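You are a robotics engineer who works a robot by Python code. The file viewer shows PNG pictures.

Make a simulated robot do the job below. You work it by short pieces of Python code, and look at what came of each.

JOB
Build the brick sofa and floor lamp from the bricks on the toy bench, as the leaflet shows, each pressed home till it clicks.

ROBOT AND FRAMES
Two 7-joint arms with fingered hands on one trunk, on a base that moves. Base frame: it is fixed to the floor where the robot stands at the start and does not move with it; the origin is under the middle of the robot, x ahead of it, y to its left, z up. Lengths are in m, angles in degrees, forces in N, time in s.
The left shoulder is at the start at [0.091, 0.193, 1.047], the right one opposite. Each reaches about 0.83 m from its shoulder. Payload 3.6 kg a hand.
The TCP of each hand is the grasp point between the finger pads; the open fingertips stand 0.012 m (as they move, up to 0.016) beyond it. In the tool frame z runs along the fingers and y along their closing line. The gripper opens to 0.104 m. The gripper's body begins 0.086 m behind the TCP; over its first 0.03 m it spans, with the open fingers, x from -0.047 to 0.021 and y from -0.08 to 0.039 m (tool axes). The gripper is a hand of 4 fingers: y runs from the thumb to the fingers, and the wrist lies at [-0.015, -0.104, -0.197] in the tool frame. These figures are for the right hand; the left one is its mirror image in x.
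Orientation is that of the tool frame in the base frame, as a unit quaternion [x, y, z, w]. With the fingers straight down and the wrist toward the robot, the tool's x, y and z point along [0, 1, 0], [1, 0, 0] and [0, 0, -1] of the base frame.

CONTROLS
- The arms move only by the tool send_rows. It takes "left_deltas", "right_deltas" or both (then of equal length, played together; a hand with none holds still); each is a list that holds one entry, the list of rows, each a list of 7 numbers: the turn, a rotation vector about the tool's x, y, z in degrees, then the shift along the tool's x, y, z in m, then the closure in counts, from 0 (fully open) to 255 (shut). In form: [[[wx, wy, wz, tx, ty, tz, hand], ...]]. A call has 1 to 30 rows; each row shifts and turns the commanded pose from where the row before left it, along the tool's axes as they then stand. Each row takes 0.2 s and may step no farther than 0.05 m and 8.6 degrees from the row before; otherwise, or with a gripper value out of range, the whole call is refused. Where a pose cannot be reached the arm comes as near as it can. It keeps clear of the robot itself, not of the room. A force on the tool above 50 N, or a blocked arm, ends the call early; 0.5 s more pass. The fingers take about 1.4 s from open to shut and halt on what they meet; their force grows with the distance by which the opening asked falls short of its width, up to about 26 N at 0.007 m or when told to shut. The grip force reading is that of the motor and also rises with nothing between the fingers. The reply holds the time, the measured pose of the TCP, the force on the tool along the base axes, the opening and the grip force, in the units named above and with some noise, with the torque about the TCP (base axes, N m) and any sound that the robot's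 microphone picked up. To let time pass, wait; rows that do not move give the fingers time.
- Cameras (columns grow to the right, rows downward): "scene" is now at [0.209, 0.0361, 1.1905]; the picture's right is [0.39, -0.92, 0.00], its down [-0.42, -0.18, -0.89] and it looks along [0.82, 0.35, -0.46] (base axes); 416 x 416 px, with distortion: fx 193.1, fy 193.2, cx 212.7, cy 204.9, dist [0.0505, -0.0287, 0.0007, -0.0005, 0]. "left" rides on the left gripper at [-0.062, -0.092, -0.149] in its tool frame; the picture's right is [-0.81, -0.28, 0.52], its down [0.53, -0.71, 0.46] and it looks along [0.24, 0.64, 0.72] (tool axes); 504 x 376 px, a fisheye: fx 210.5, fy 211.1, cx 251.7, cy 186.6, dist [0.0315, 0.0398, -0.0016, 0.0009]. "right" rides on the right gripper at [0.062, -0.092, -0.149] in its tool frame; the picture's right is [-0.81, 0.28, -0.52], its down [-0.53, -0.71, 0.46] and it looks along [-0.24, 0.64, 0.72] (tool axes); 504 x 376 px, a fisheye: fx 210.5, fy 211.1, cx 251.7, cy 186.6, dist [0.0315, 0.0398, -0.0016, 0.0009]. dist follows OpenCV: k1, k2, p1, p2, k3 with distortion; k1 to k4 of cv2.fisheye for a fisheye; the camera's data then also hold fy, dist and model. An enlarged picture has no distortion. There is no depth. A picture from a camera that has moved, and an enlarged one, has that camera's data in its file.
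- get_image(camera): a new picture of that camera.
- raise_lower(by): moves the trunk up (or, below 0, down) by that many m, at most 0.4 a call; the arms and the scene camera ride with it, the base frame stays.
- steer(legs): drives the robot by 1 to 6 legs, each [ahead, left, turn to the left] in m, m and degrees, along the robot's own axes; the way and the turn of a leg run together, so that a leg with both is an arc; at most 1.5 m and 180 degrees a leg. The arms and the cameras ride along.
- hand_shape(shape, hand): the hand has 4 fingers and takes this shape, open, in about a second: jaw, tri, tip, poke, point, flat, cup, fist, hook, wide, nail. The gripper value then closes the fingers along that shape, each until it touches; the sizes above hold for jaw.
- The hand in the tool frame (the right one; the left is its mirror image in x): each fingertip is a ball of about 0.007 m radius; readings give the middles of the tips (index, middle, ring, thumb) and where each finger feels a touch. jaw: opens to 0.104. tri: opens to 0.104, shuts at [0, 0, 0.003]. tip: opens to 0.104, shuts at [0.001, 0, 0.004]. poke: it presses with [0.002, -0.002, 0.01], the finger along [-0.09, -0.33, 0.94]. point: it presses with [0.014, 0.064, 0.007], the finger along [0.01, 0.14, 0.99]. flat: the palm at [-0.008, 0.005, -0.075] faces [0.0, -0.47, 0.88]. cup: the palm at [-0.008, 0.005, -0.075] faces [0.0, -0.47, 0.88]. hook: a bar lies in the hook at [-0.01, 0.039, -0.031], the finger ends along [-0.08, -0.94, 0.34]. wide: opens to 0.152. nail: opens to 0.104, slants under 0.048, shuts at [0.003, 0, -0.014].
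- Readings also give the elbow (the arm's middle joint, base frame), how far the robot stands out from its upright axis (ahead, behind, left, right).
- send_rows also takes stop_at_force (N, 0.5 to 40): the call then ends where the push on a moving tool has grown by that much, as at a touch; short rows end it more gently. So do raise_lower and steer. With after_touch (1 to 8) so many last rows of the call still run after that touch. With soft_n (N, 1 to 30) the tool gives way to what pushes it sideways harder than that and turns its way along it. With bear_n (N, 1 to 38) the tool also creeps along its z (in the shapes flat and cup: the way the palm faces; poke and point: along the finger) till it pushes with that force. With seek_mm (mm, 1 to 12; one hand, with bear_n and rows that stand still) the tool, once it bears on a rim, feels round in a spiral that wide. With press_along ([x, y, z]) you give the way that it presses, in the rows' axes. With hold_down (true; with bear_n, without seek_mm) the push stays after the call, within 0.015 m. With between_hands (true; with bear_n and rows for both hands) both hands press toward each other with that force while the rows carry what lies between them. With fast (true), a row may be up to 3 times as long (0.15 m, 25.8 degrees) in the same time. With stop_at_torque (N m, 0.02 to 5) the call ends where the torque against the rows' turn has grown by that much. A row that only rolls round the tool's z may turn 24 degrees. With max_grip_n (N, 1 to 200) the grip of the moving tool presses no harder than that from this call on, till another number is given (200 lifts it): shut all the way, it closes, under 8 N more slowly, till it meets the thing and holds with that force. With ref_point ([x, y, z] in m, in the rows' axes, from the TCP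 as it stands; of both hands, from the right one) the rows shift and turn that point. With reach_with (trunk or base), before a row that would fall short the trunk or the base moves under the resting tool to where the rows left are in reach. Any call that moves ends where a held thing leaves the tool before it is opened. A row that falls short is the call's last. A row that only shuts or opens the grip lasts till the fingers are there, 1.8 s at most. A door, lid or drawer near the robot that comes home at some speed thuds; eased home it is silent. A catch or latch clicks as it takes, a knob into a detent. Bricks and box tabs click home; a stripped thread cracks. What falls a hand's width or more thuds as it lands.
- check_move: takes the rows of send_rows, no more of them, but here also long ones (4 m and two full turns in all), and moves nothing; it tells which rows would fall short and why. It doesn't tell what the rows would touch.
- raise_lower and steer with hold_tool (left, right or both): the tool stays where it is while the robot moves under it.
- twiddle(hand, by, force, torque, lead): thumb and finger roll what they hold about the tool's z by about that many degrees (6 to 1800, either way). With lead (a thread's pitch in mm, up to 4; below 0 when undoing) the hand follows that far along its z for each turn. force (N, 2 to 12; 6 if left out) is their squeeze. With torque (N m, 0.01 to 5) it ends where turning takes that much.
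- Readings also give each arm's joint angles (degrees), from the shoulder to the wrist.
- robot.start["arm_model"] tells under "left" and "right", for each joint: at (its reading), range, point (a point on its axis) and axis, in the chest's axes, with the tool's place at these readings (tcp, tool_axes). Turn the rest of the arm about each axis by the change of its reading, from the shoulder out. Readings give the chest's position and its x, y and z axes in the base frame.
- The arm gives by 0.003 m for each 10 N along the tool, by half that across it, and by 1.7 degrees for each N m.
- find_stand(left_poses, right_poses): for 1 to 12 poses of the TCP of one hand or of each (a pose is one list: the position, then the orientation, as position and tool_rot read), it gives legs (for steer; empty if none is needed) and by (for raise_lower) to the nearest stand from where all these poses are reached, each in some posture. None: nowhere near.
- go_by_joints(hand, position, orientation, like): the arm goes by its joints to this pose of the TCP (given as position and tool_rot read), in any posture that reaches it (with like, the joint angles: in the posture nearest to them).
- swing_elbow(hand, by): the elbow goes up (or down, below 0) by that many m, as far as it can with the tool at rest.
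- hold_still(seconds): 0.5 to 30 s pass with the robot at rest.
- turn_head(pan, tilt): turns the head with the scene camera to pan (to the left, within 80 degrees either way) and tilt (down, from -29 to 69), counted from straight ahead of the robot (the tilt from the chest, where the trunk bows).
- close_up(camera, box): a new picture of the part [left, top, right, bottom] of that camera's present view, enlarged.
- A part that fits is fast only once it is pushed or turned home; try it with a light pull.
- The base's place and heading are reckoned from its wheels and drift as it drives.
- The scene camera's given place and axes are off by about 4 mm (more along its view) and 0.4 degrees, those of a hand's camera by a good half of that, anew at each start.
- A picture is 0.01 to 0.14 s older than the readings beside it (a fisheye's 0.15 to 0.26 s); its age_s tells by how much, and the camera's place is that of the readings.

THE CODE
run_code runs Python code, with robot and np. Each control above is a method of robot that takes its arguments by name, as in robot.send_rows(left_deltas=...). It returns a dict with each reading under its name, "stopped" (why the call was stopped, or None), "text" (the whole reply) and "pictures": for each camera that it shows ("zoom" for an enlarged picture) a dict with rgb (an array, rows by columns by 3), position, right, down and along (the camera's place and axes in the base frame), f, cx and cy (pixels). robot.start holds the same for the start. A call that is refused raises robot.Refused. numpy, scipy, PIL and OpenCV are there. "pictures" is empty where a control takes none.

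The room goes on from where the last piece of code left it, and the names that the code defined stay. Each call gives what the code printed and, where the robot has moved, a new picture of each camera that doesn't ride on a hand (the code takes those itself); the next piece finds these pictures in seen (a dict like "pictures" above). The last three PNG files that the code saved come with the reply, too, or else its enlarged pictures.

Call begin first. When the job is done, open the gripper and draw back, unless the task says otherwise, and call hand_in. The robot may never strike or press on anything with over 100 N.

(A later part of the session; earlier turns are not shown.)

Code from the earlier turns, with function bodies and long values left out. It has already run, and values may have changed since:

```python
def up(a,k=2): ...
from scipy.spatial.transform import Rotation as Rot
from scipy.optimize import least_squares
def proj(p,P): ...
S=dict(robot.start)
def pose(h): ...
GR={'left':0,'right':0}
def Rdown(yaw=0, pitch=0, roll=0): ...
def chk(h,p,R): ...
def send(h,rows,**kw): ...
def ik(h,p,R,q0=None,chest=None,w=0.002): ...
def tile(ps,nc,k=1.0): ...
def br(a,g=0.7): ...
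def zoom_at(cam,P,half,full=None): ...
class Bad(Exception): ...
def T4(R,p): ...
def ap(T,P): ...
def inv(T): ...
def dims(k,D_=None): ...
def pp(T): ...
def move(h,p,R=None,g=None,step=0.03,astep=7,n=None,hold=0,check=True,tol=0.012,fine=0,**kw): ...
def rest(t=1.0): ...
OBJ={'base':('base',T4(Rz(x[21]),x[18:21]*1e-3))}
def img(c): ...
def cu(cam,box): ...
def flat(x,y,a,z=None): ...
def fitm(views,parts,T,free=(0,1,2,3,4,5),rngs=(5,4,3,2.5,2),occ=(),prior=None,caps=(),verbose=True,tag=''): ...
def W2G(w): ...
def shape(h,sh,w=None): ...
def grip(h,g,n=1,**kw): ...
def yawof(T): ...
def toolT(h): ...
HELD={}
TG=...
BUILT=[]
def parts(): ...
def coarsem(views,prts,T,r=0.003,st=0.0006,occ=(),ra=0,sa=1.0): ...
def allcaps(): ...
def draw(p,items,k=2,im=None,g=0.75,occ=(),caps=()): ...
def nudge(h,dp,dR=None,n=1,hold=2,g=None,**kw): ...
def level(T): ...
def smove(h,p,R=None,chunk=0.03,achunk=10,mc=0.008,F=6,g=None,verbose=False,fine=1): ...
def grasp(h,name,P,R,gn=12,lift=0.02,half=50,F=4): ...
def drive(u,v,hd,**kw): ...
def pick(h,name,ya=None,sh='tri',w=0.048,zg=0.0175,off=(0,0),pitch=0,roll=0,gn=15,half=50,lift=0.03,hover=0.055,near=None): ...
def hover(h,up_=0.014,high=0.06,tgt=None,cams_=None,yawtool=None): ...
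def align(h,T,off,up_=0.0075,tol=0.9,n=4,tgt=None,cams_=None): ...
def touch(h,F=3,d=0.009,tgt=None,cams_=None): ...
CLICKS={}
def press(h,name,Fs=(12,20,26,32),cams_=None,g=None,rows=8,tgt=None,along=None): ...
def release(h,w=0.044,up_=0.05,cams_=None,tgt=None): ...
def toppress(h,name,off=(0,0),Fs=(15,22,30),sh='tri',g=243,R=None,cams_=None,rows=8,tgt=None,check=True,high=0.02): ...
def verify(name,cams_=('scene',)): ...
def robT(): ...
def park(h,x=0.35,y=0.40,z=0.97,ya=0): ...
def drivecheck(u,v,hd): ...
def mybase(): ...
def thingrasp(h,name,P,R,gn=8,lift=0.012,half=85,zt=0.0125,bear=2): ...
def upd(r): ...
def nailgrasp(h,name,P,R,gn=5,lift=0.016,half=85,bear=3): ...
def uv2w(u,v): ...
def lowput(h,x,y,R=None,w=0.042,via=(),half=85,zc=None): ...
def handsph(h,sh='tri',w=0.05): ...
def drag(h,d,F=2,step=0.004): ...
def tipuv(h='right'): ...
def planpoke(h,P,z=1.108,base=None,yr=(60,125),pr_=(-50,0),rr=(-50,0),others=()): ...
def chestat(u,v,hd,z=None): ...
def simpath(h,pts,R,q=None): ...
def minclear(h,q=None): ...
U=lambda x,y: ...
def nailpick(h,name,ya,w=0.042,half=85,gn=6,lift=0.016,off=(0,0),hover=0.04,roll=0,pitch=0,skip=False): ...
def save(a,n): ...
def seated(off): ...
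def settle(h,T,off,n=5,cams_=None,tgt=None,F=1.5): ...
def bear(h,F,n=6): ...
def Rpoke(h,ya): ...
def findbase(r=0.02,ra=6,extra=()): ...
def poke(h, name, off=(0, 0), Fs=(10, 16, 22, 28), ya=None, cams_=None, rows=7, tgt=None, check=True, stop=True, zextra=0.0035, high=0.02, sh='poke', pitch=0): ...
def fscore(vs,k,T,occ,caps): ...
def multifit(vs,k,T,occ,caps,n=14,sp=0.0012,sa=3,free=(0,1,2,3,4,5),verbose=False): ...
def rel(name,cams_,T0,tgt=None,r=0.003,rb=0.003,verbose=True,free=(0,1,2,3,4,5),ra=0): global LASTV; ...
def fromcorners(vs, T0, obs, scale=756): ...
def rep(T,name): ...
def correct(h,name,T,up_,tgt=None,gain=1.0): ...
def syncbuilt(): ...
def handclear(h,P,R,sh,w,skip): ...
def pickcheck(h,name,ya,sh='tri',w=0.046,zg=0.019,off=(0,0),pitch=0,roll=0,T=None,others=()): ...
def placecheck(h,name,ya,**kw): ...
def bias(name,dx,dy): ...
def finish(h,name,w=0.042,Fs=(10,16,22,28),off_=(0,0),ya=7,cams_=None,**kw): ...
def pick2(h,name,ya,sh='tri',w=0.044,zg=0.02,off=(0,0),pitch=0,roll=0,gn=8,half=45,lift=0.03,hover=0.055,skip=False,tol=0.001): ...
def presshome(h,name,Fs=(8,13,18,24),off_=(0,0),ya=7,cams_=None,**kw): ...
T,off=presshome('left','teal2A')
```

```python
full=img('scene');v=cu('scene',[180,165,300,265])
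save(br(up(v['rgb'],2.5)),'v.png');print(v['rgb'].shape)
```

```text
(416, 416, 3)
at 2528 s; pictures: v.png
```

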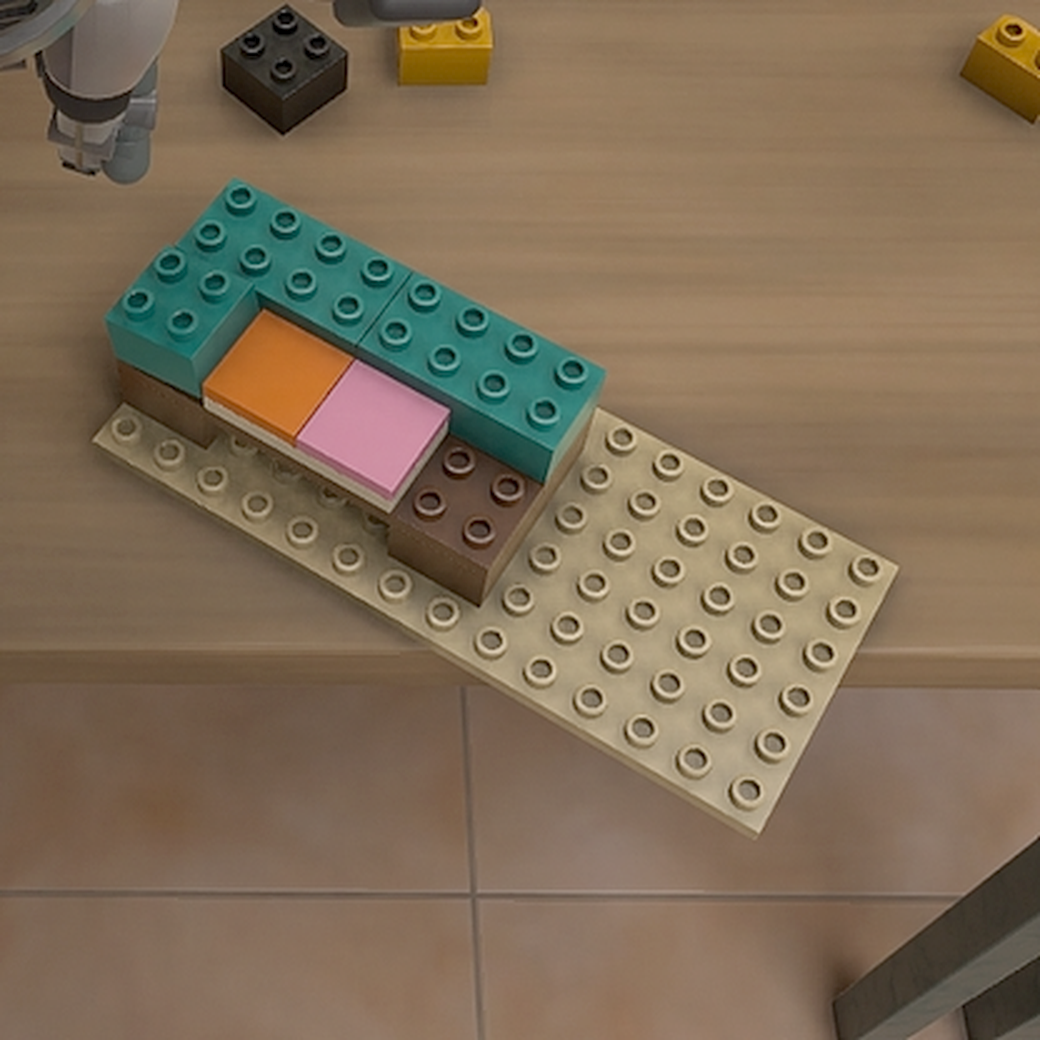

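```python
def basefrom(v,k,obs):
    # obs: (col,row,ztop,px,py)
    def mk(x): return flat(x[0],x[1],x[2])
    def f(x):
        T=mk(x);r=[]
        for c,rw,z,px,py in obs:
            u=proj(v,ap(T,[(c-6.5)*0.016,(rw-2.5)*0.016,z]));r+=list((u+.5)*k-.5-np.array([px,py]))
        return np.array(r)
    s=least_squares(f,[0.56,0.22,-115],x_scale=[.01,.01,5]);print(s.fun.round(1));return mk(s.x)
Tb=basefrom(v,2.5,[(0,0,0.0101,125,427),(13,0,0.0101,746,792),(13,5,0.0101,866,567),(8,5,0.0101,621,437)]);print(pp(Tb))
OBJ['base']=('base',Tb);findbase(0.002,0.75)
print(pp(OBJ['base'][1]))
T,off=rel('teal2A',['scene','left'],OBJ['base'][1]@TG['teal2A']@T4(np.eye(3),[0,0,0.002]),r=0.002)
```

```text
[-0.8 -0.3  0.5 -1.   0.4  1.1 -0.2  0.2]
p [544.4 192.7 759.9] yaw -115.83 tilt [ 0. -0.]
  base moved [-0.  -0.7  0.6] turned 0.1
p [544.4 192.  760.1] yaw -115.77 tilt [0. 0.]
  scene n [519, 1599] med 0.18 inl 0.97 dx [ 0.07 -0.02 -0.11 -0.26 -0.21 -0.03]
  left n [260, 1493] med 0.26 inl 0.92 dx [ 0.01 -0.08 -0.54 -0.26 -0.02  0.05]
  teal2A n [150, 146] med 0.21 inl 0.95 dx [ 2.17  0.1  -0.97 -0.15 -8.19 -2.61]
teal2A off(col,row,up) mm [0.13 0.01 2.12] yaw -0.12 tilt [-7.95 -0.28] | base p [544.3 192.  760. ] yaw -115.80 tilt [0.32 0.08]
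at 2537 s; pictures: base.png, rel.png
```

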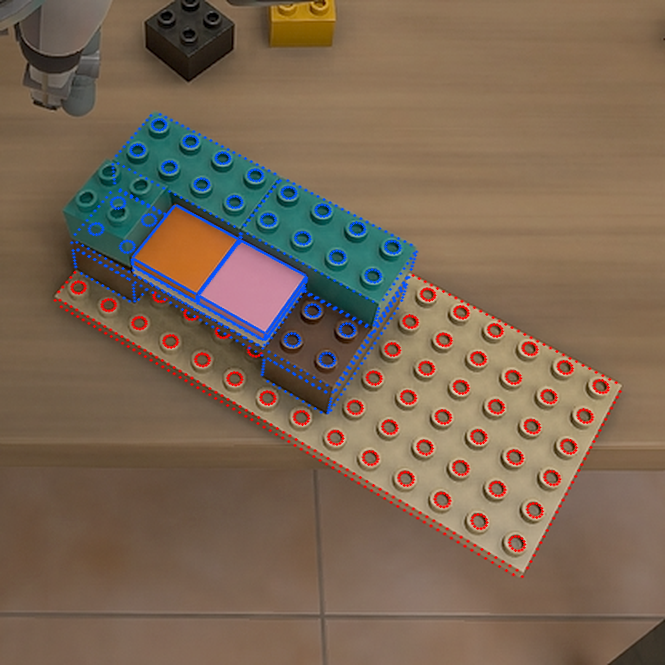

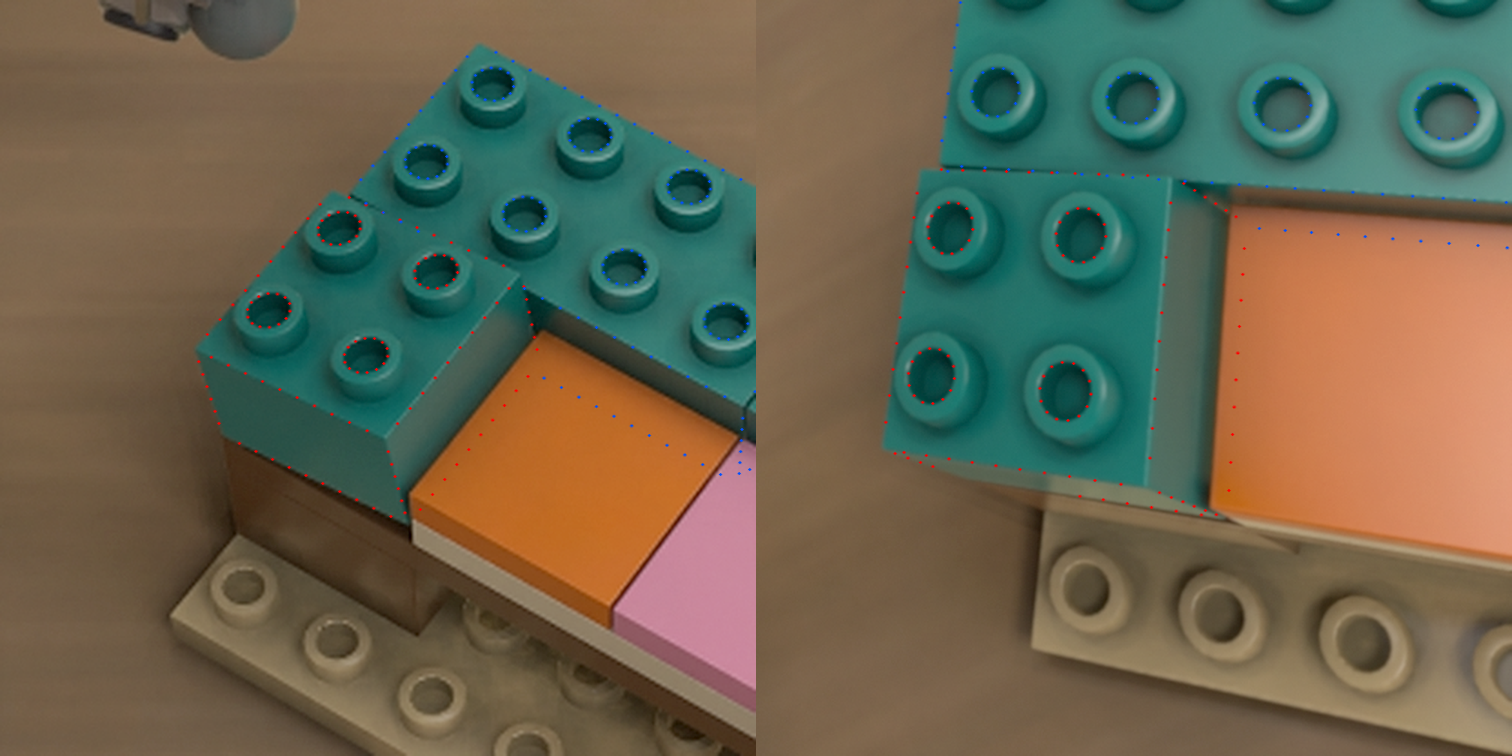

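```python
p0=pose('left')[0];move('left',[p0[0],p0[1],0.885],step=0.008)
smove('left',[0.60,0.50,0.885],Rdown(-50,-10),chunk=0.07,achunk=18,fine=0)
syncbuilt();Tb=OBJ['base'][1]
pickcheck('right','tealC',-26,off=(0.015,0),zg=0.019,w=0.046)
P=ap(OBJ['tealC'][1],[0.015,0,0.06]);print(P,chk('right',P,Rdown(-26)));print(ik('right',P,Rdown(-26)))
```

```text
smove ok; least clearance 165 mm [ 80.  74. -50. 107. 106. -51. -37.]
tealC right yaw -26 [(4.4, 'bplateA', 18), (7.7, 'pink', 18), (8.4, 'cream', 18)] ({'board': (183.0, 32), 'wedge': (182.0, 32), 'wall': (464.0, 32), 'table': (39.0, 36)}, np.float64(0.0), array([ 111.,   24., -101.,  125.,   46., -109.,  132.]))
[0.5597 0.186  0.8518] every row is in reach
right fingertips at the last pose, as now bent (base frame): [[0.558, 0.19, 0.85], [0.552, 0.179, 0.899], [0.542, 0.167, 0.908], [0.556, 0.18, 0.851]]
(array([ 114.9508,   24.552 ,  -96.7893,  127.3176,   51.9691, -112.    ,  130.9498]), np.float64(2.3088441910502433e-05), np.float64(0.01244238854030092))
at 2553 s; pictures: scene
```

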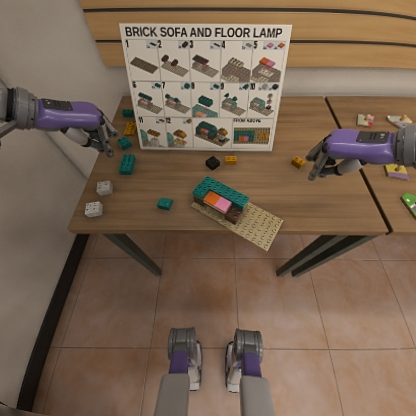

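```python
pickcheck('left','tealC',-26,off=(0.015,0),zg=0.019,w=0.046)
shape('left','tri',0.048)
T=OBJ['tealC'][1];R=Rdown(yawof(T)+90)
smove('left',ap(T,[0.015,0,0.085]),R,chunk=0.06,achunk=16,fine=0)
smove('left',ap(T,[0.015,0,0.045]),R,fine=0,F=3);rest(0.8)
def seeb(cam,half=80,r=0.004,ra=1,occ=()):
    Tb=OBJ['base'][1];v=zoom_at(cam,ap(Tb,[-0.01,0,0.03]),half);Tf=coarsem([v],parts(),Tb,r,ra=ra,occ=occ);Tf=fitm([v],parts(),Tf,caps=allcaps(),occ=occ,prior=[0,0,0.5,10,10,0],tag=cam,rngs=(4,3,2.5,2))
    OBJ['base']=('base',Tf);syncbuilt();print('base',pp(Tf));save(draw(v,[(k,Tf@Tl) for k,Tl in parts()],1.8),'base.png');return Tf
Tf=seeb('left')
```

```text
tealC left yaw -26 [(4.4, 'bplateA', 18), (7.7, 'pink', 18), (8.4, 'cream', 18)] ({'board': (185.0, 32), 'wedge': (184.0, 32), 'wall': (463.0, 21), 'table': (39.0, 36)}, np.float64(0.0), array([ 77.,  22., -66., 123.,  26., -89.,  47.]))
smove ok; least clearance 152 mm [ 92.  22. -69. 126.  39. -93.  56.]
smove ok; least clearance 136 mm [ 88.  24. -72. 125.  34. -88.  56.]
  left n [1360] med 0.24 inl 0.92 dx [-0.3   0.2   0.02  0.11  0.19  0.07]
base p [544.2 192.2 760. ] yaw -115.73 tilt [ 0.14 -0.05]
at 2583 s; pictures: scene, base.png
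```

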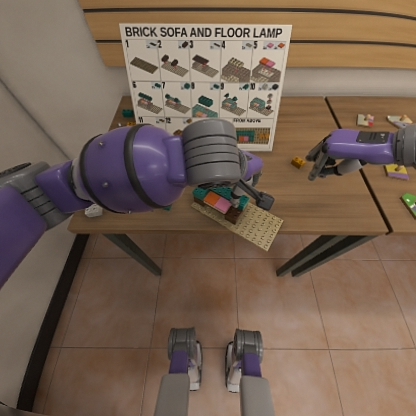

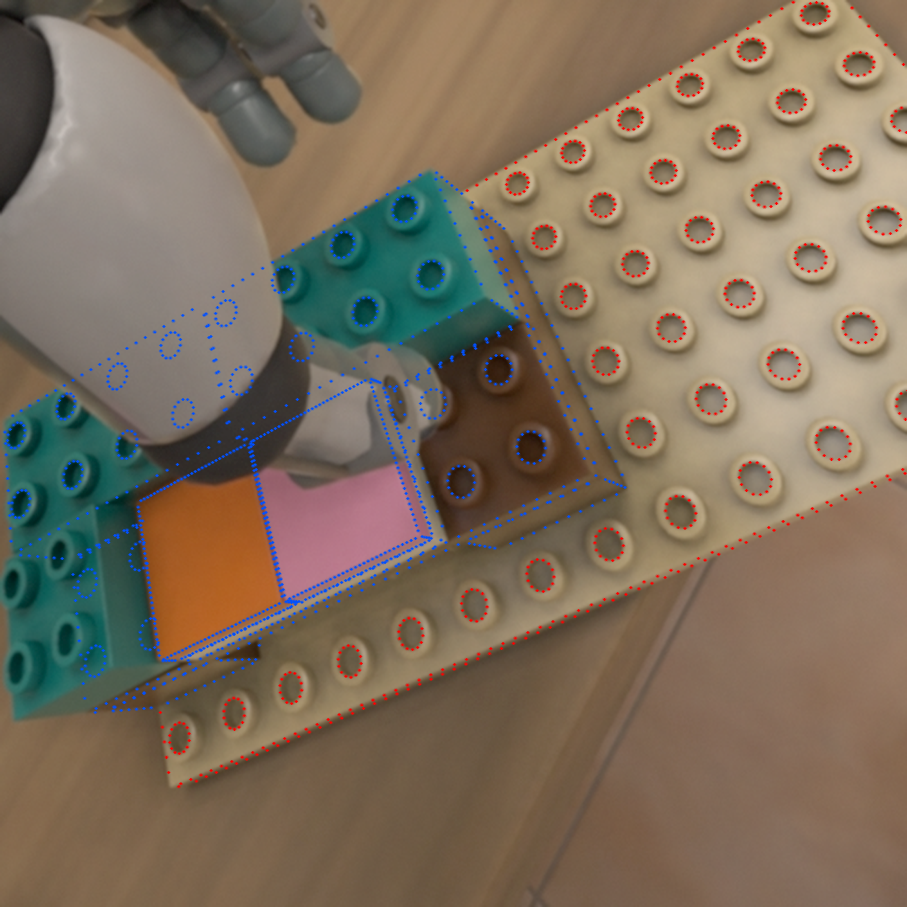

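```python
T=OBJ['tealC'][1];R=Rdown(yawof(T)+90);P=ap(T,[0.014,0,0.0185])
r=move('left',P,R,step=0.003,stop_at_force=3);print(r['stopped'],((pose('left')[0]-P)*1e3).round(1))
assert not r['stopped']
grip('left',255,max_grip_n=10);rest(0.8);print(S['left_grip_width'],S.get('left_touch'),S['left_mean force'])
Tb=seeb('left');Hb=inv(toolT('left'))@Tb
Tg=flat(0.616,0.200,-83.0);Tg[2,3]=Tb[2,3]
M=Tg@inv(level(Tb))@toolT('left');print(M[:3,3],pose('left')[0],yawof(M))
p0,R0=pose('left');p1=M[:3,3].copy();p1[2]=p0[2]
r=move('left',p1,M[:3,:3],step=0.004,astep=1.5,stop_at_force=6);rest(0.8);print(r['stopped'],S['left_mean force'],r.get('heard'))
OBJ['base']=('base',toolT('left')@Hb);seeb('left')
```

```text
None [ 2.4 -0.6 -2.4]
0.0271 [[-0.0087, 0.0143, 0.0036], [0.0088, 0.0142, 0.0039], None, [-0.0002, -0.0175, 0.0027]] [-0.29, -0.25, -0.02]
  left n [1231] med 0.24 inl 0.91 dx [-0.14  0.11  0.31  0.01  0.04  0.4 ]
base p [545.  191.7 760.4] yaw -115.33 tilt [ 0.11 -0.08]
[0.6332 0.2047 0.808 ] [0.5621 0.1865 0.808 ] 96.49856703192519
None [-0.08, 0.06, -0.11] None
  left n [1217] med 0.19 inl 0.92 dx [-0.01  0.01 -0.23  0.31 -0.37 -0.28]
base p [615.  200.9 760.2] yaw -83.29 tilt [0.15 0.35]
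at 2600 s; pictures: scene, base.png
```

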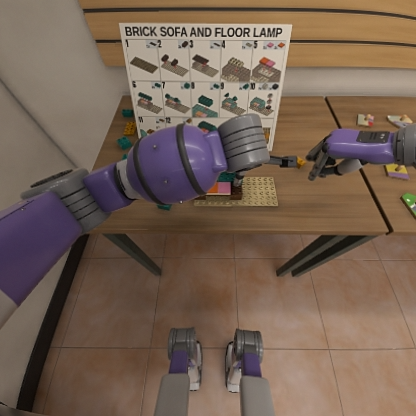

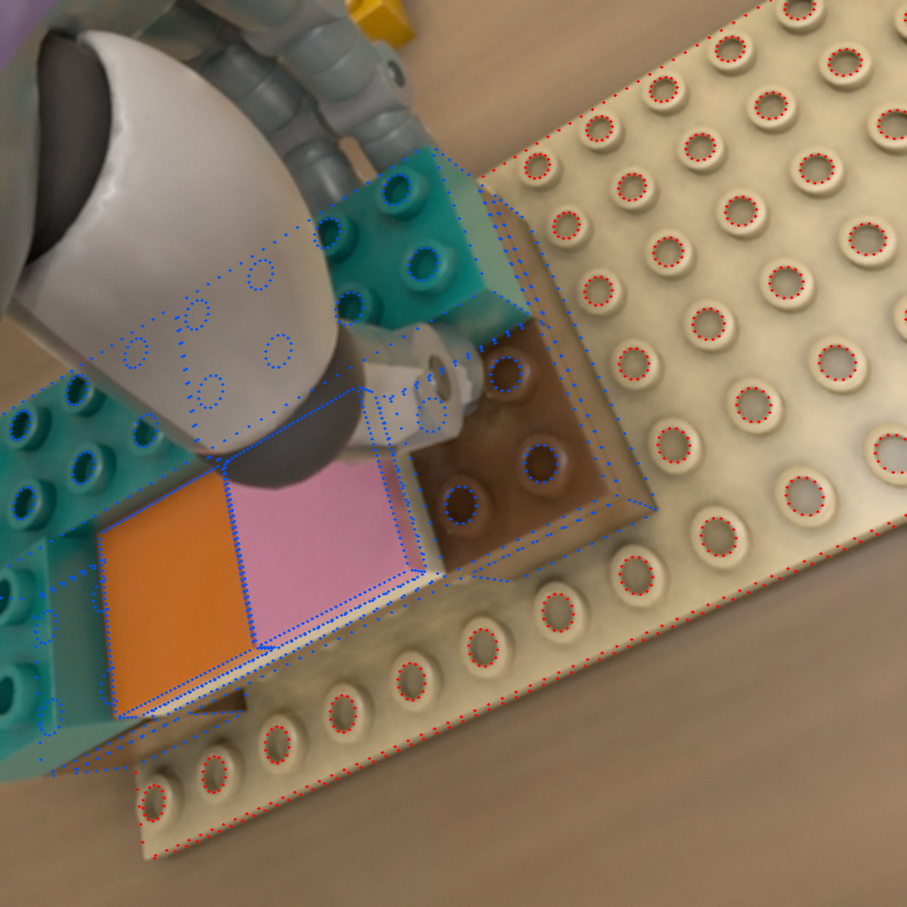

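```python
grip('left',W2G(0.046));rest(0.5)
nudge('left',[0,0,0.016],n=4,hold=0);nudge('left',[0,0,0.045],n=5,hold=0)
smove('left',[0.595,0.36,0.885],Rdown(-70,0),chunk=0.06,achunk=16,fine=0)
findbase(0.004,1.5);print(pp(OBJ['base'][1]))
def shut(h):
    if S[h+'_shape']!='tip' or GR[h]!=255:
        shape(h,'tip');grip(h,255,max_grip_n=200);rest(1.5)
    else: rest(0.5)
    t=np.array(S[h+'_fingertips']);print(h,'tips',(t[[0,3]]*1e3).round(1).tolist());return t
shut('left');shut('right')
T,off=rel('teal2A',['scene','left'],OBJ['base'][1]@TG['teal2A']@T4(Rot.from_euler('y',-8,degrees=True).as_matrix(),[0,0,0.002]),r=0.002)
```

```text
smove ok; least clearance 141 mm [ 89.  50. -53. 109.  90. -73. -26.]
  base moved [-0.8 -1.3 -0.1] turned -0.1
p [614.2 199.6 759.5] yaw -83.44 tilt [0. 0.]
left tips [[-2.7, 0.4, 2.7], [4.3, -3.8, 1.0]]
right tips [[3.4, -3.5, 0.7], [-7.4, 0.2, 0.8]]
  scene n [591, 1492] med 0.18 inl 0.96 dx [-0.   -0.67  0.09 -0.07 -0.01  0.03]
  left n [374, 1652] med 0.55 inl 0.81 dx [-1.58 -0.44  1.11  0.06 -0.1  -0.03]
  teal2A n [147, 167] med 0.21 inl 0.88 dx [ 0.11 -0.12  0.24 -0.03  0.27  0.05]
teal2A off(col,row,up) mm [ 0.07 -0.05  2.15] yaw 0.01 tilt [-7.7  -0.04] | base p [614.1 199.6 759.5] yaw -83.41 tilt [0.07 0.01]
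at 2636 s; pictures: scene, base.png, rel.png
```

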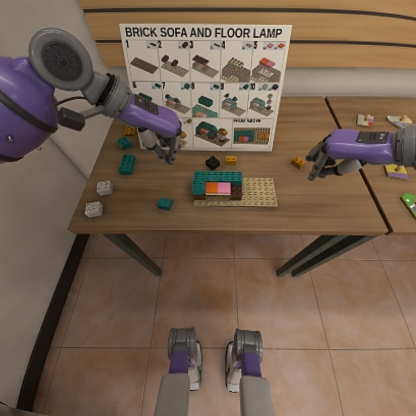

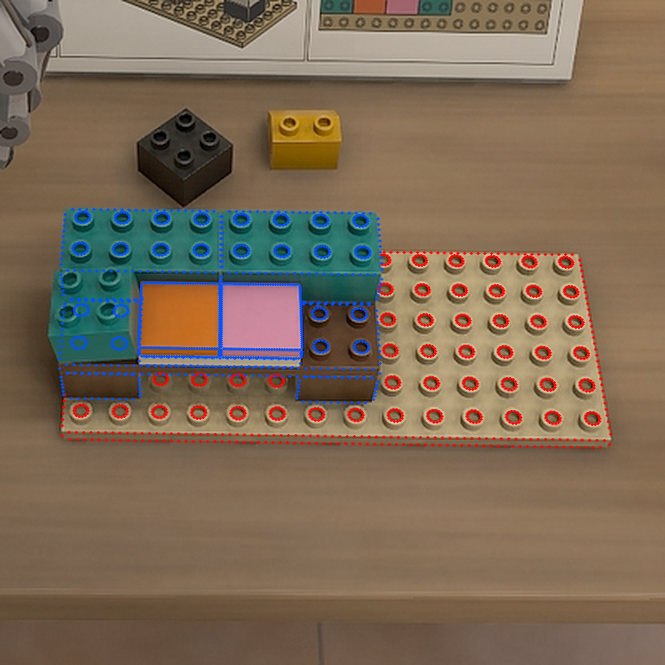

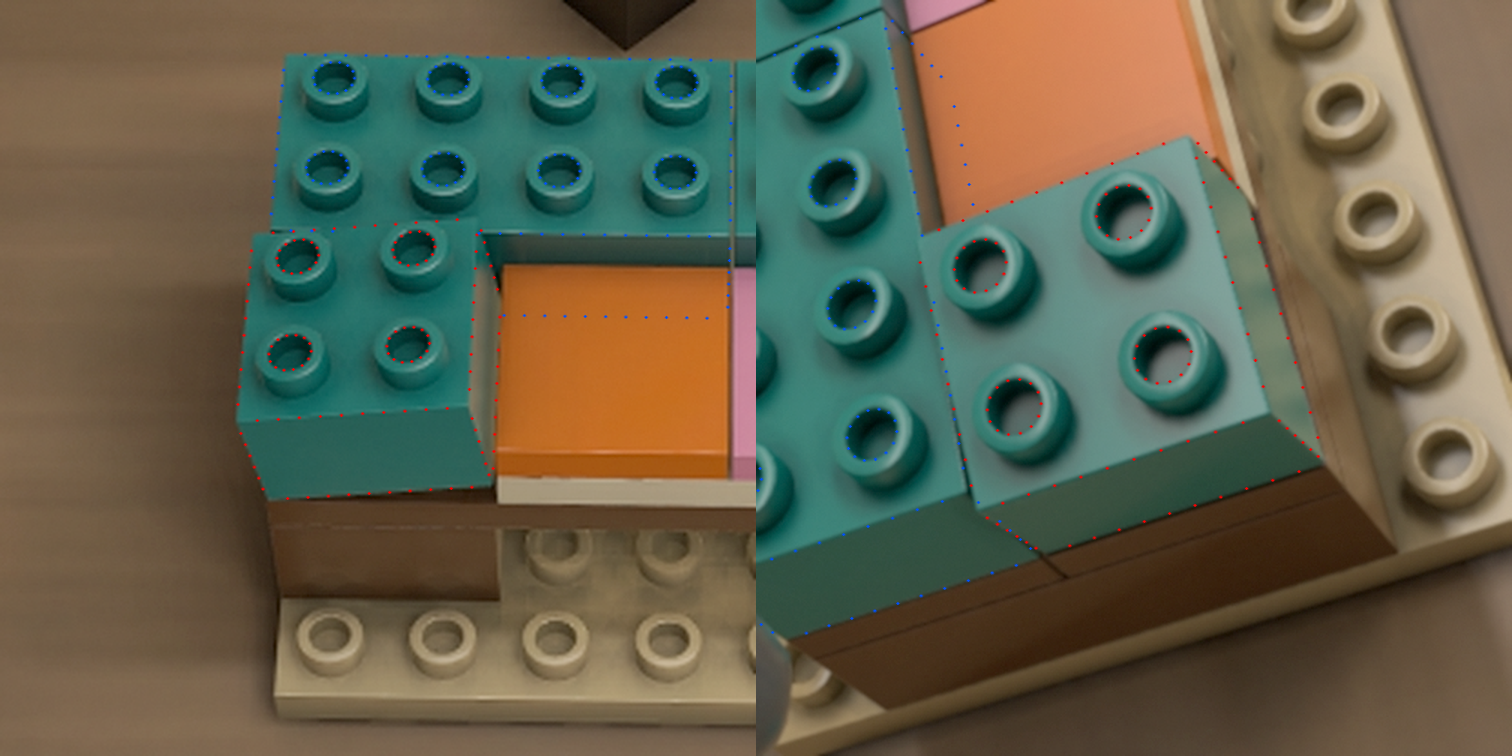

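```python
def tipvec(h,R):
    t=np.array(S[h+'_fingertips']);m=0.5*(t[0]+t[3]);return R@np.array([m[0],m[1],0.0100])
def holddown(h,loc,ya,F=10,pitch=0,roll=0):
    # loc: point in the base's frame (top of studs)
    shut(h);Tb=OBJ['base'][1];R=Rdown(ya,pitch,roll);Pc=ap(Tb,loc);P=Pc-tipvec(h,R);print(handclear(h,P-[0,0,0.005],R,'tip',0.0,['base'] if loc[2]<0.015 else []))
    p0=pose(h)[0];zt=max(p0[2],0.87,P[2]+0.03)
    if zt>p0[2]+0.002: move(h,[p0[0],p0[1],zt],step=0.008)
    smove(h,[P[0],P[1],zt],R,chunk=0.06,achunk=16,fine=0);smove(h,P+[0,0,0.006],R,F=3)
    r=nudge(h,[0,0,-0.016],n=12,hold=0,stop_at_force=2.5);print('touch',bool(r['stopped']),((pose(h)[0]-P)*1e3).round(1))
    if not r['stopped']: raise Bad('no touch')
    al=[float(v) for v in pose(h)[1].T@np.array([0,0,-1.])];z0=pose(h)[0][2]
    r=send(h,[[0,0,0,0,0,0,255]]*4,bear_n=F*0.5,press_along=al)
    r=send(h,[[0,0,0,0,0,0,255]]*6,bear_n=F,press_along=al,hold_down=True);print('hold',S[h+'_mean force'],'dz %.1f'%((pose(h)[0][2]-z0)*1e3),r['stopped'])
def unhold(h,up_=0.06):
    bear(h,2,5);nudge(h,[0,0,0.012],n=6,hold=0);nudge(h,[0,0,up_-0.012],n=5,hold=0)
holddown('right',[0.080,0,0.010],60)
r=rest(1.0);print(S['right_mean force'],S['right_contact_force']);findbase(0.004,1.5)
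```

```text
right tips [[3.4, -3.5, 0.7], [-7.4, 0.2, 0.8]]
[(15.3, 'tealC', 21), (17.1, 'bplateB', 21), (19.9, 'brownB', 21)]
smove ok; least clearance 170 mm [ 98.  58. -69. 118.  77. -59.   3.]
smove ok; least clearance 113 mm [ 89.  56. -74. 113.  68. -49.   2.]
touch True [ 0.7 -0.8  0.3]
hold [-2.04, -1.66, 8.9] dz -0.3 None
[-2.01, -2.16, 9.81] [-2.4, -2.4, 9.4]
  base moved [-0.2 -0.   0.3] turned -0.1
at 2656 s; pictures: scene, base.png
```

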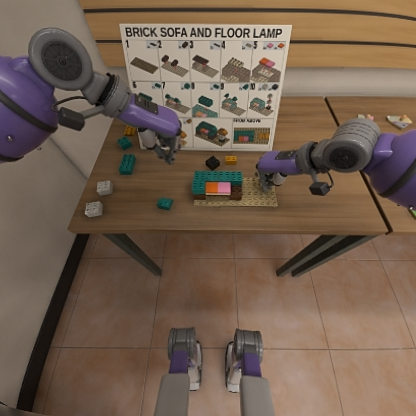

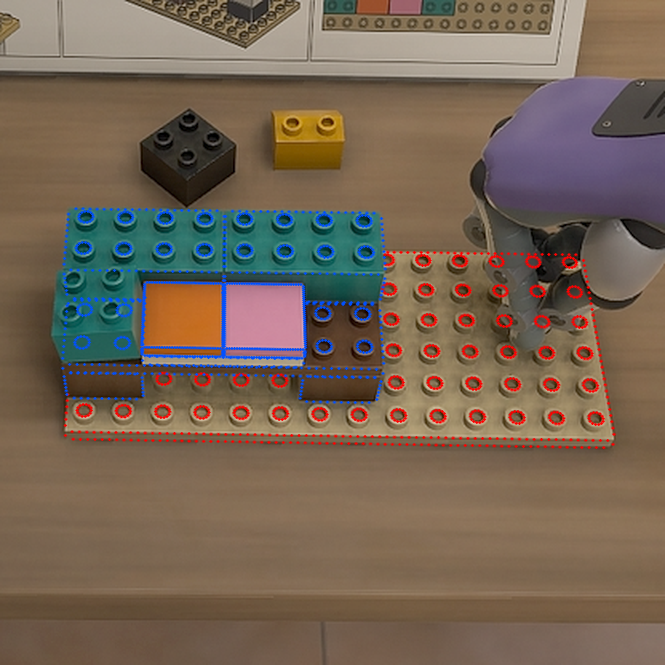

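```python
def tipon(h,name,off=(0,0),ya=7,zextra=0.0035,pitch=0,roll=0,ztop=None):
    k=OBJ[name][0];p0=pose(h)[0];loc=ap(TG[name],[0,0,0])+[off[0],off[1],(dims(k)[2]+(0.0042 if k!='tile' else 0) if ztop is None else ztop)+zextra];Pc=ap(OBJ['base'][1],loc)
    if p0[2]<Pc[2]+0.04 and (S[h+'_shape']!='tip' or GR[h]!=255): move(h,[p0[0],p0[1],Pc[2]+0.04],step=0.008)
    shut(h);R=Rdown(ya,pitch,roll);tv=tipvec(h,R);p0=pose(h)[0];Ph=Pc-tv+[0,0,0.02];zt=max(p0[2],Ph[2])
    if zt>p0[2]+0.002: move(h,[p0[0],p0[1],zt],step=0.008)
    smove(h,[Ph[0],Ph[1],zt],R,chunk=0.06,achunk=16,fine=0);move(h,Pc-tv+[0,0,0.005],R,step=0.005,stop_at_force=3)
    oc=[(k,OBJ[name][1])] if name not in BUILT else ()
    for i in range(4):
        rest(0.8);tv=tipvec(h,pose(h)[1]);v=zoom_at(h,Pc,70);Tf=coarsem([v],parts(),OBJ['base'][1],0.004,occ=oc);Tf=fitm([v],parts(),Tf,free=(0,1,2,5),caps=allcaps(),occ=oc,prior=[0,0,0.5,0,0,0],verbose=False)
        s_=ap(Tf,loc)-Pc;e=Pc+(s_ if np.linalg.norm(s_)<0.006 else 0)-(pose(h)[0]+tv);e[2]=0;print('  finger off',(e*1e3).round(1),(s_*1e3).round(1))
        if np.linalg.norm(e)<0.0011 or i==3: break
        nudge(h,e*0.6)
    r=nudge(h,[0,0,-0.014],n=12,hold=0,stop_at_force=2);print('touch',bool(r['stopped']),((pose(h)[0]+tv-Pc)*1e3).round(1),r.get('heard'))
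    if not r['stopped']: raise Bad('no touch')
    rest(0.5);snap(Pc,[h,'scene']);return Pc
def snap(Pc,cams_,fn='v.png',size=0.04):
    ims=[]
    for cam in cams_:
        full=img(cam);d=np.linalg.norm(full['position']-Pc);v=zoom_at(cam,Pc,float(np.clip(full['f']*size/d,16,70)),full);ims.append(br(up(v['rgb'],600/v['rgb'].shape[0]),0.75))
    save(tile(ims,len(ims)),fn)
Pc=tipon('left','teal2A',off=(0.003,0),ya=-83,zextra=0.003)
snap(Pc,['left','scene','right']);print(S['right_mean force'],S['left_fingertips'],S.get('left_touch'))
```

```text
left tips [[-2.7, 0.4, 2.7], [4.3, -3.8, 1.0]]
smove ok; least clearance 180 mm [ 92.  38. -56. 106.  90. -77. -30.]
  finger off [ 1.3 -0.4  0. ] [-1.2  1.   0.7]
  finger off [-2.  -2.1  0. ] [-2.1 -0.6  0.9]
  finger off [ 0.  -1.2  0. ] [-2.  -1.3  0.3]
  finger off [-0.2 -1.2  0. ] [-2.  -1.2  0.3]
touch True [-0.9 -0.5  0.8] None
[-2.02, -1.85, 11.33] [[-0.0034, 0.0006, 0.0029], [0.0083, -0.0018, -0.0577], [0.0254, -0.0037, -0.0644], [0.0052, -0.0036, 0.0005]] None
at 2671 s; pictures: scene, v.png
```

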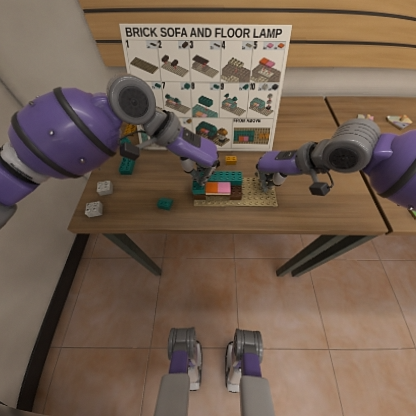

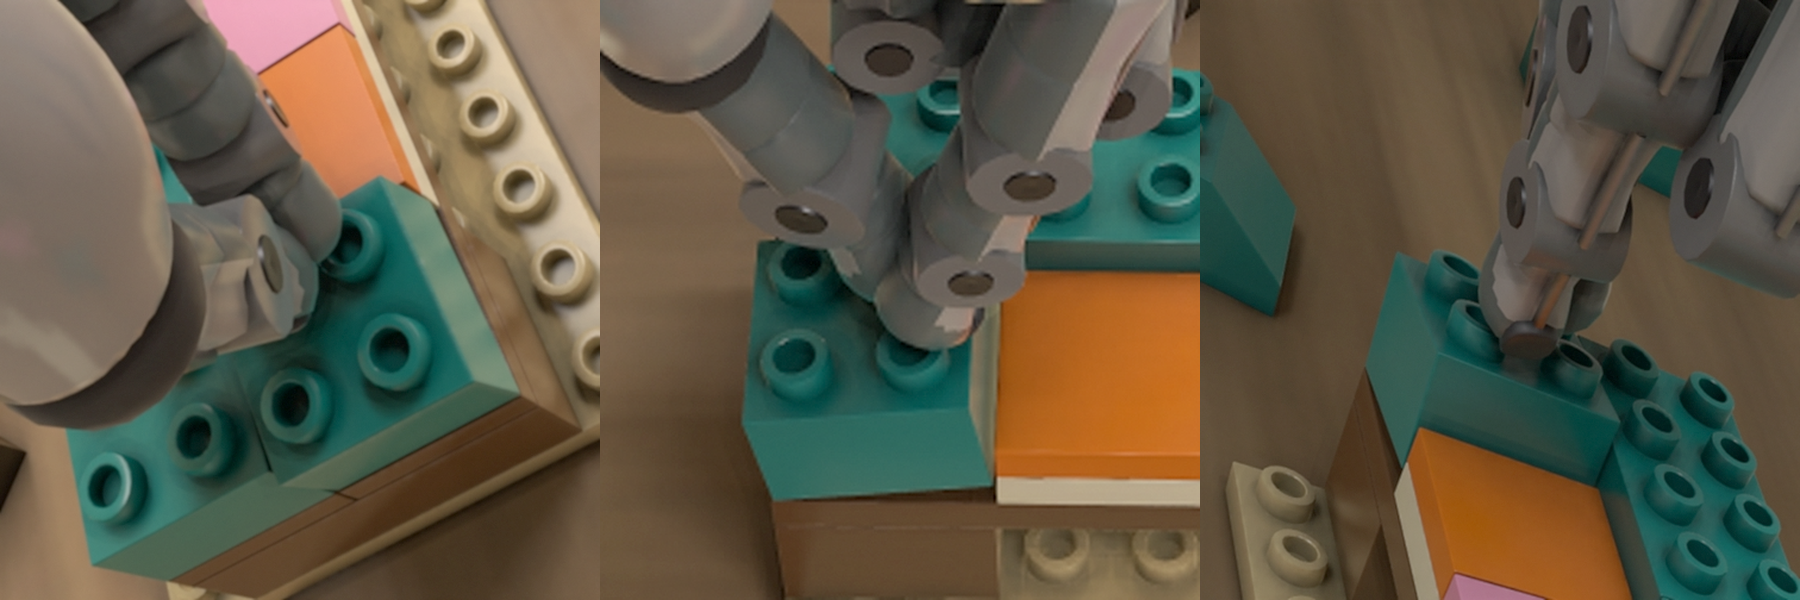

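```python
def push(h,name,Fs=(5,9,13,17,22),maxsink=0.009,rows=4,lift=0.05,pic=None):
    z0=pose(h)[0][2];ok=False
    for F in Fs:
        r=bear(h,F,rows);print('     ',S.get(h+'_touch'))
        if r.get('heard'): CLICKS.setdefault(name,[]).append((r['heard'],F));ok=True;break
        if r['stopped'] or z0-pose(h)[0][2]>maxsink: print('too deep');break
    if pic: snap(pose(h)[0]-[0,0,0.012],pic)
    r=bear(h,3,6)
    if r.get('heard'): CLICKS.setdefault(name,[]).append((r['heard'],0));ok=True
    if lift:
        r=nudge(h,[0,0,0.012],n=8,hold=0);r2=nudge(h,[0,0,lift-0.012],n=4,hold=0);rest(0.8)
        if r.get('heard') or r2.get('heard'): print('heard on lift',r.get('heard'),r2.get('heard'))
    return ok
ok=push('left','teal2A',pic=['left','scene','right']);print(ok,S['right_mean force'])
findbase(0.006,1.5,extra=['teal2A'])
T,off=rel('teal2A',['scene','left'],OBJ['base'][1]@TG['teal2A'],r=0.002,verbose=False)
```

```text
bear 5 dz -4.7 [0.02, -0.24, 2.24] None None 0.0
      None
bear 9 dz -0.3 [1.11, -0.68, 6.54] None None 0.0
      [[-0.0026, -0.0027, 0.0043], None, None, None]
bear 13 dz -0.3 [1.08, -0.92, 11.62] None None 0.0
      [[-0.0044, -0.0025, 0.0053], None, None, None]
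bear 17 dz -13.8 [0.6, -1.59, 4.38] None None 0.0
      None
too deep
bear 3 dz -5.4 [-0.68, 2.84, 1.08] None None 0.0
False [0.0, -1.37, 9.38]
  base moved [0.6 1.  0.1] turned 0.3
teal2A off(col,row,up) mm [ 1.07 -0.54  3.13] yaw 1.59 tilt [ 0.34 -0.58] | base p [614.6 200.7 759.8] yaw -83.16 tilt [ 0.03 -0.02]
at 2694 s; pictures: scene, v.png, base.png, rel.png
```

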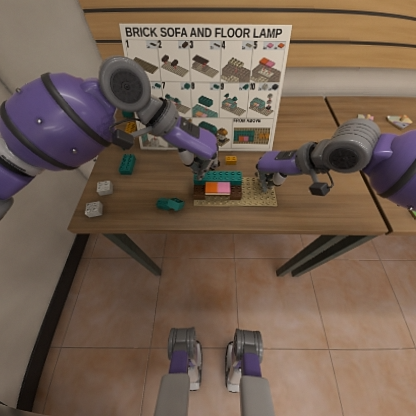

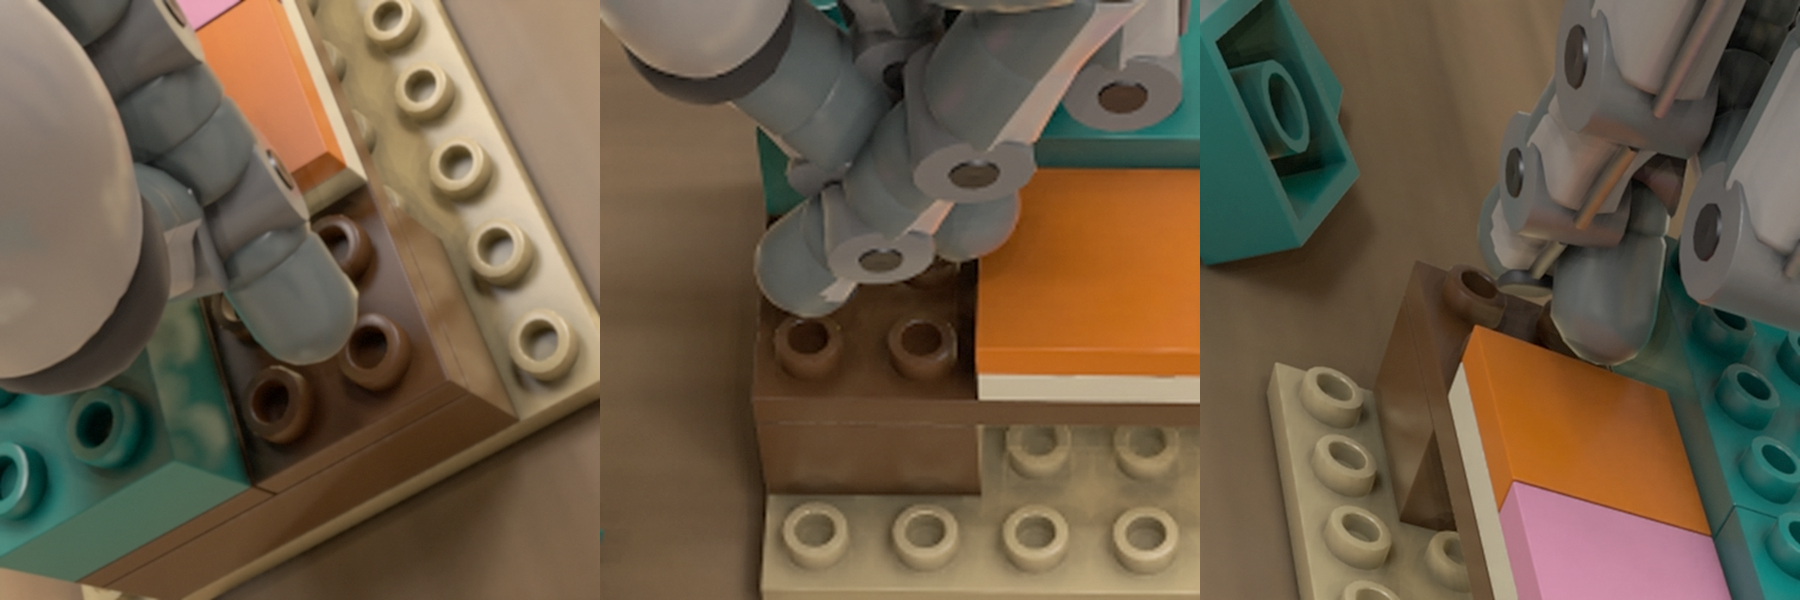

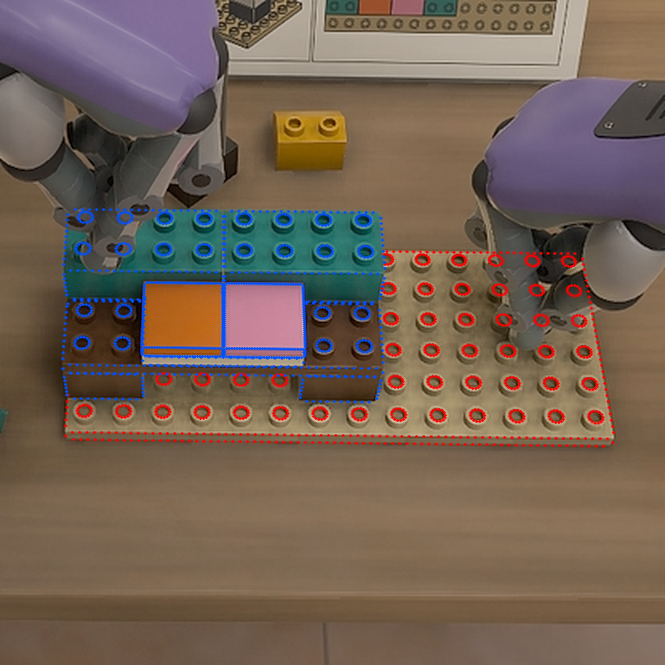

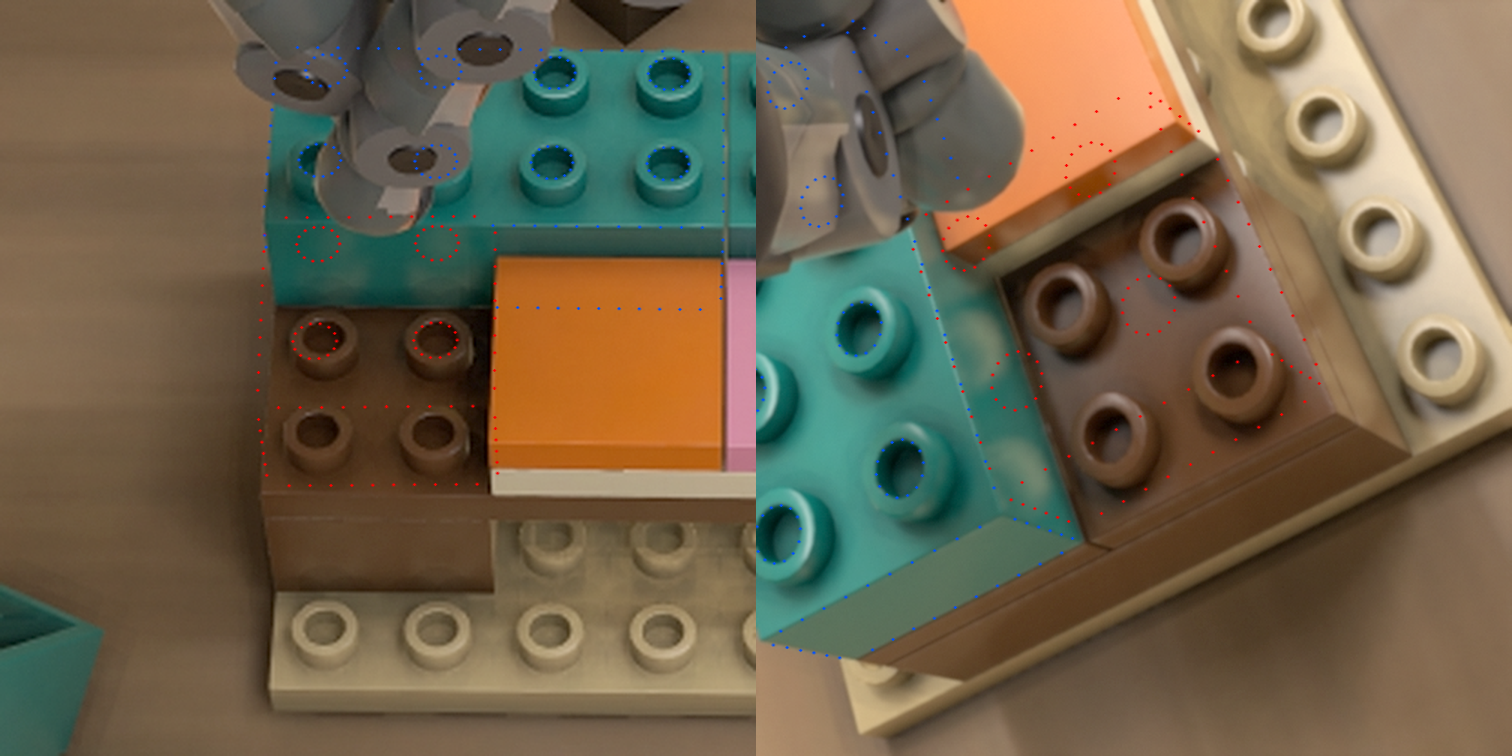

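```python
unhold('right')
smove('right',[0.60,0.04,0.875],Rdown(65,-15),chunk=0.07,achunk=18,fine=0)
smove('left',[0.575,0.40,0.87],Rdown(-60,0),chunk=0.06,achunk=16,fine=0);rest(0.8)
snap(np.array([0.545,0.365,0.775]),['scene','left','right'],size=0.06)
```

```text
bear 2 dz 0.1 [1.02, -0.05, 3.91] None None 0.0001
smove ok; least clearance 176 mm [ 83.  80. -63. 120. 107. -37. -36.]
smove ok; least clearance 184 mm [ 80.  59. -48. 116.  86. -68. -19.]
at 2718 s; pictures: scene, v.png
```

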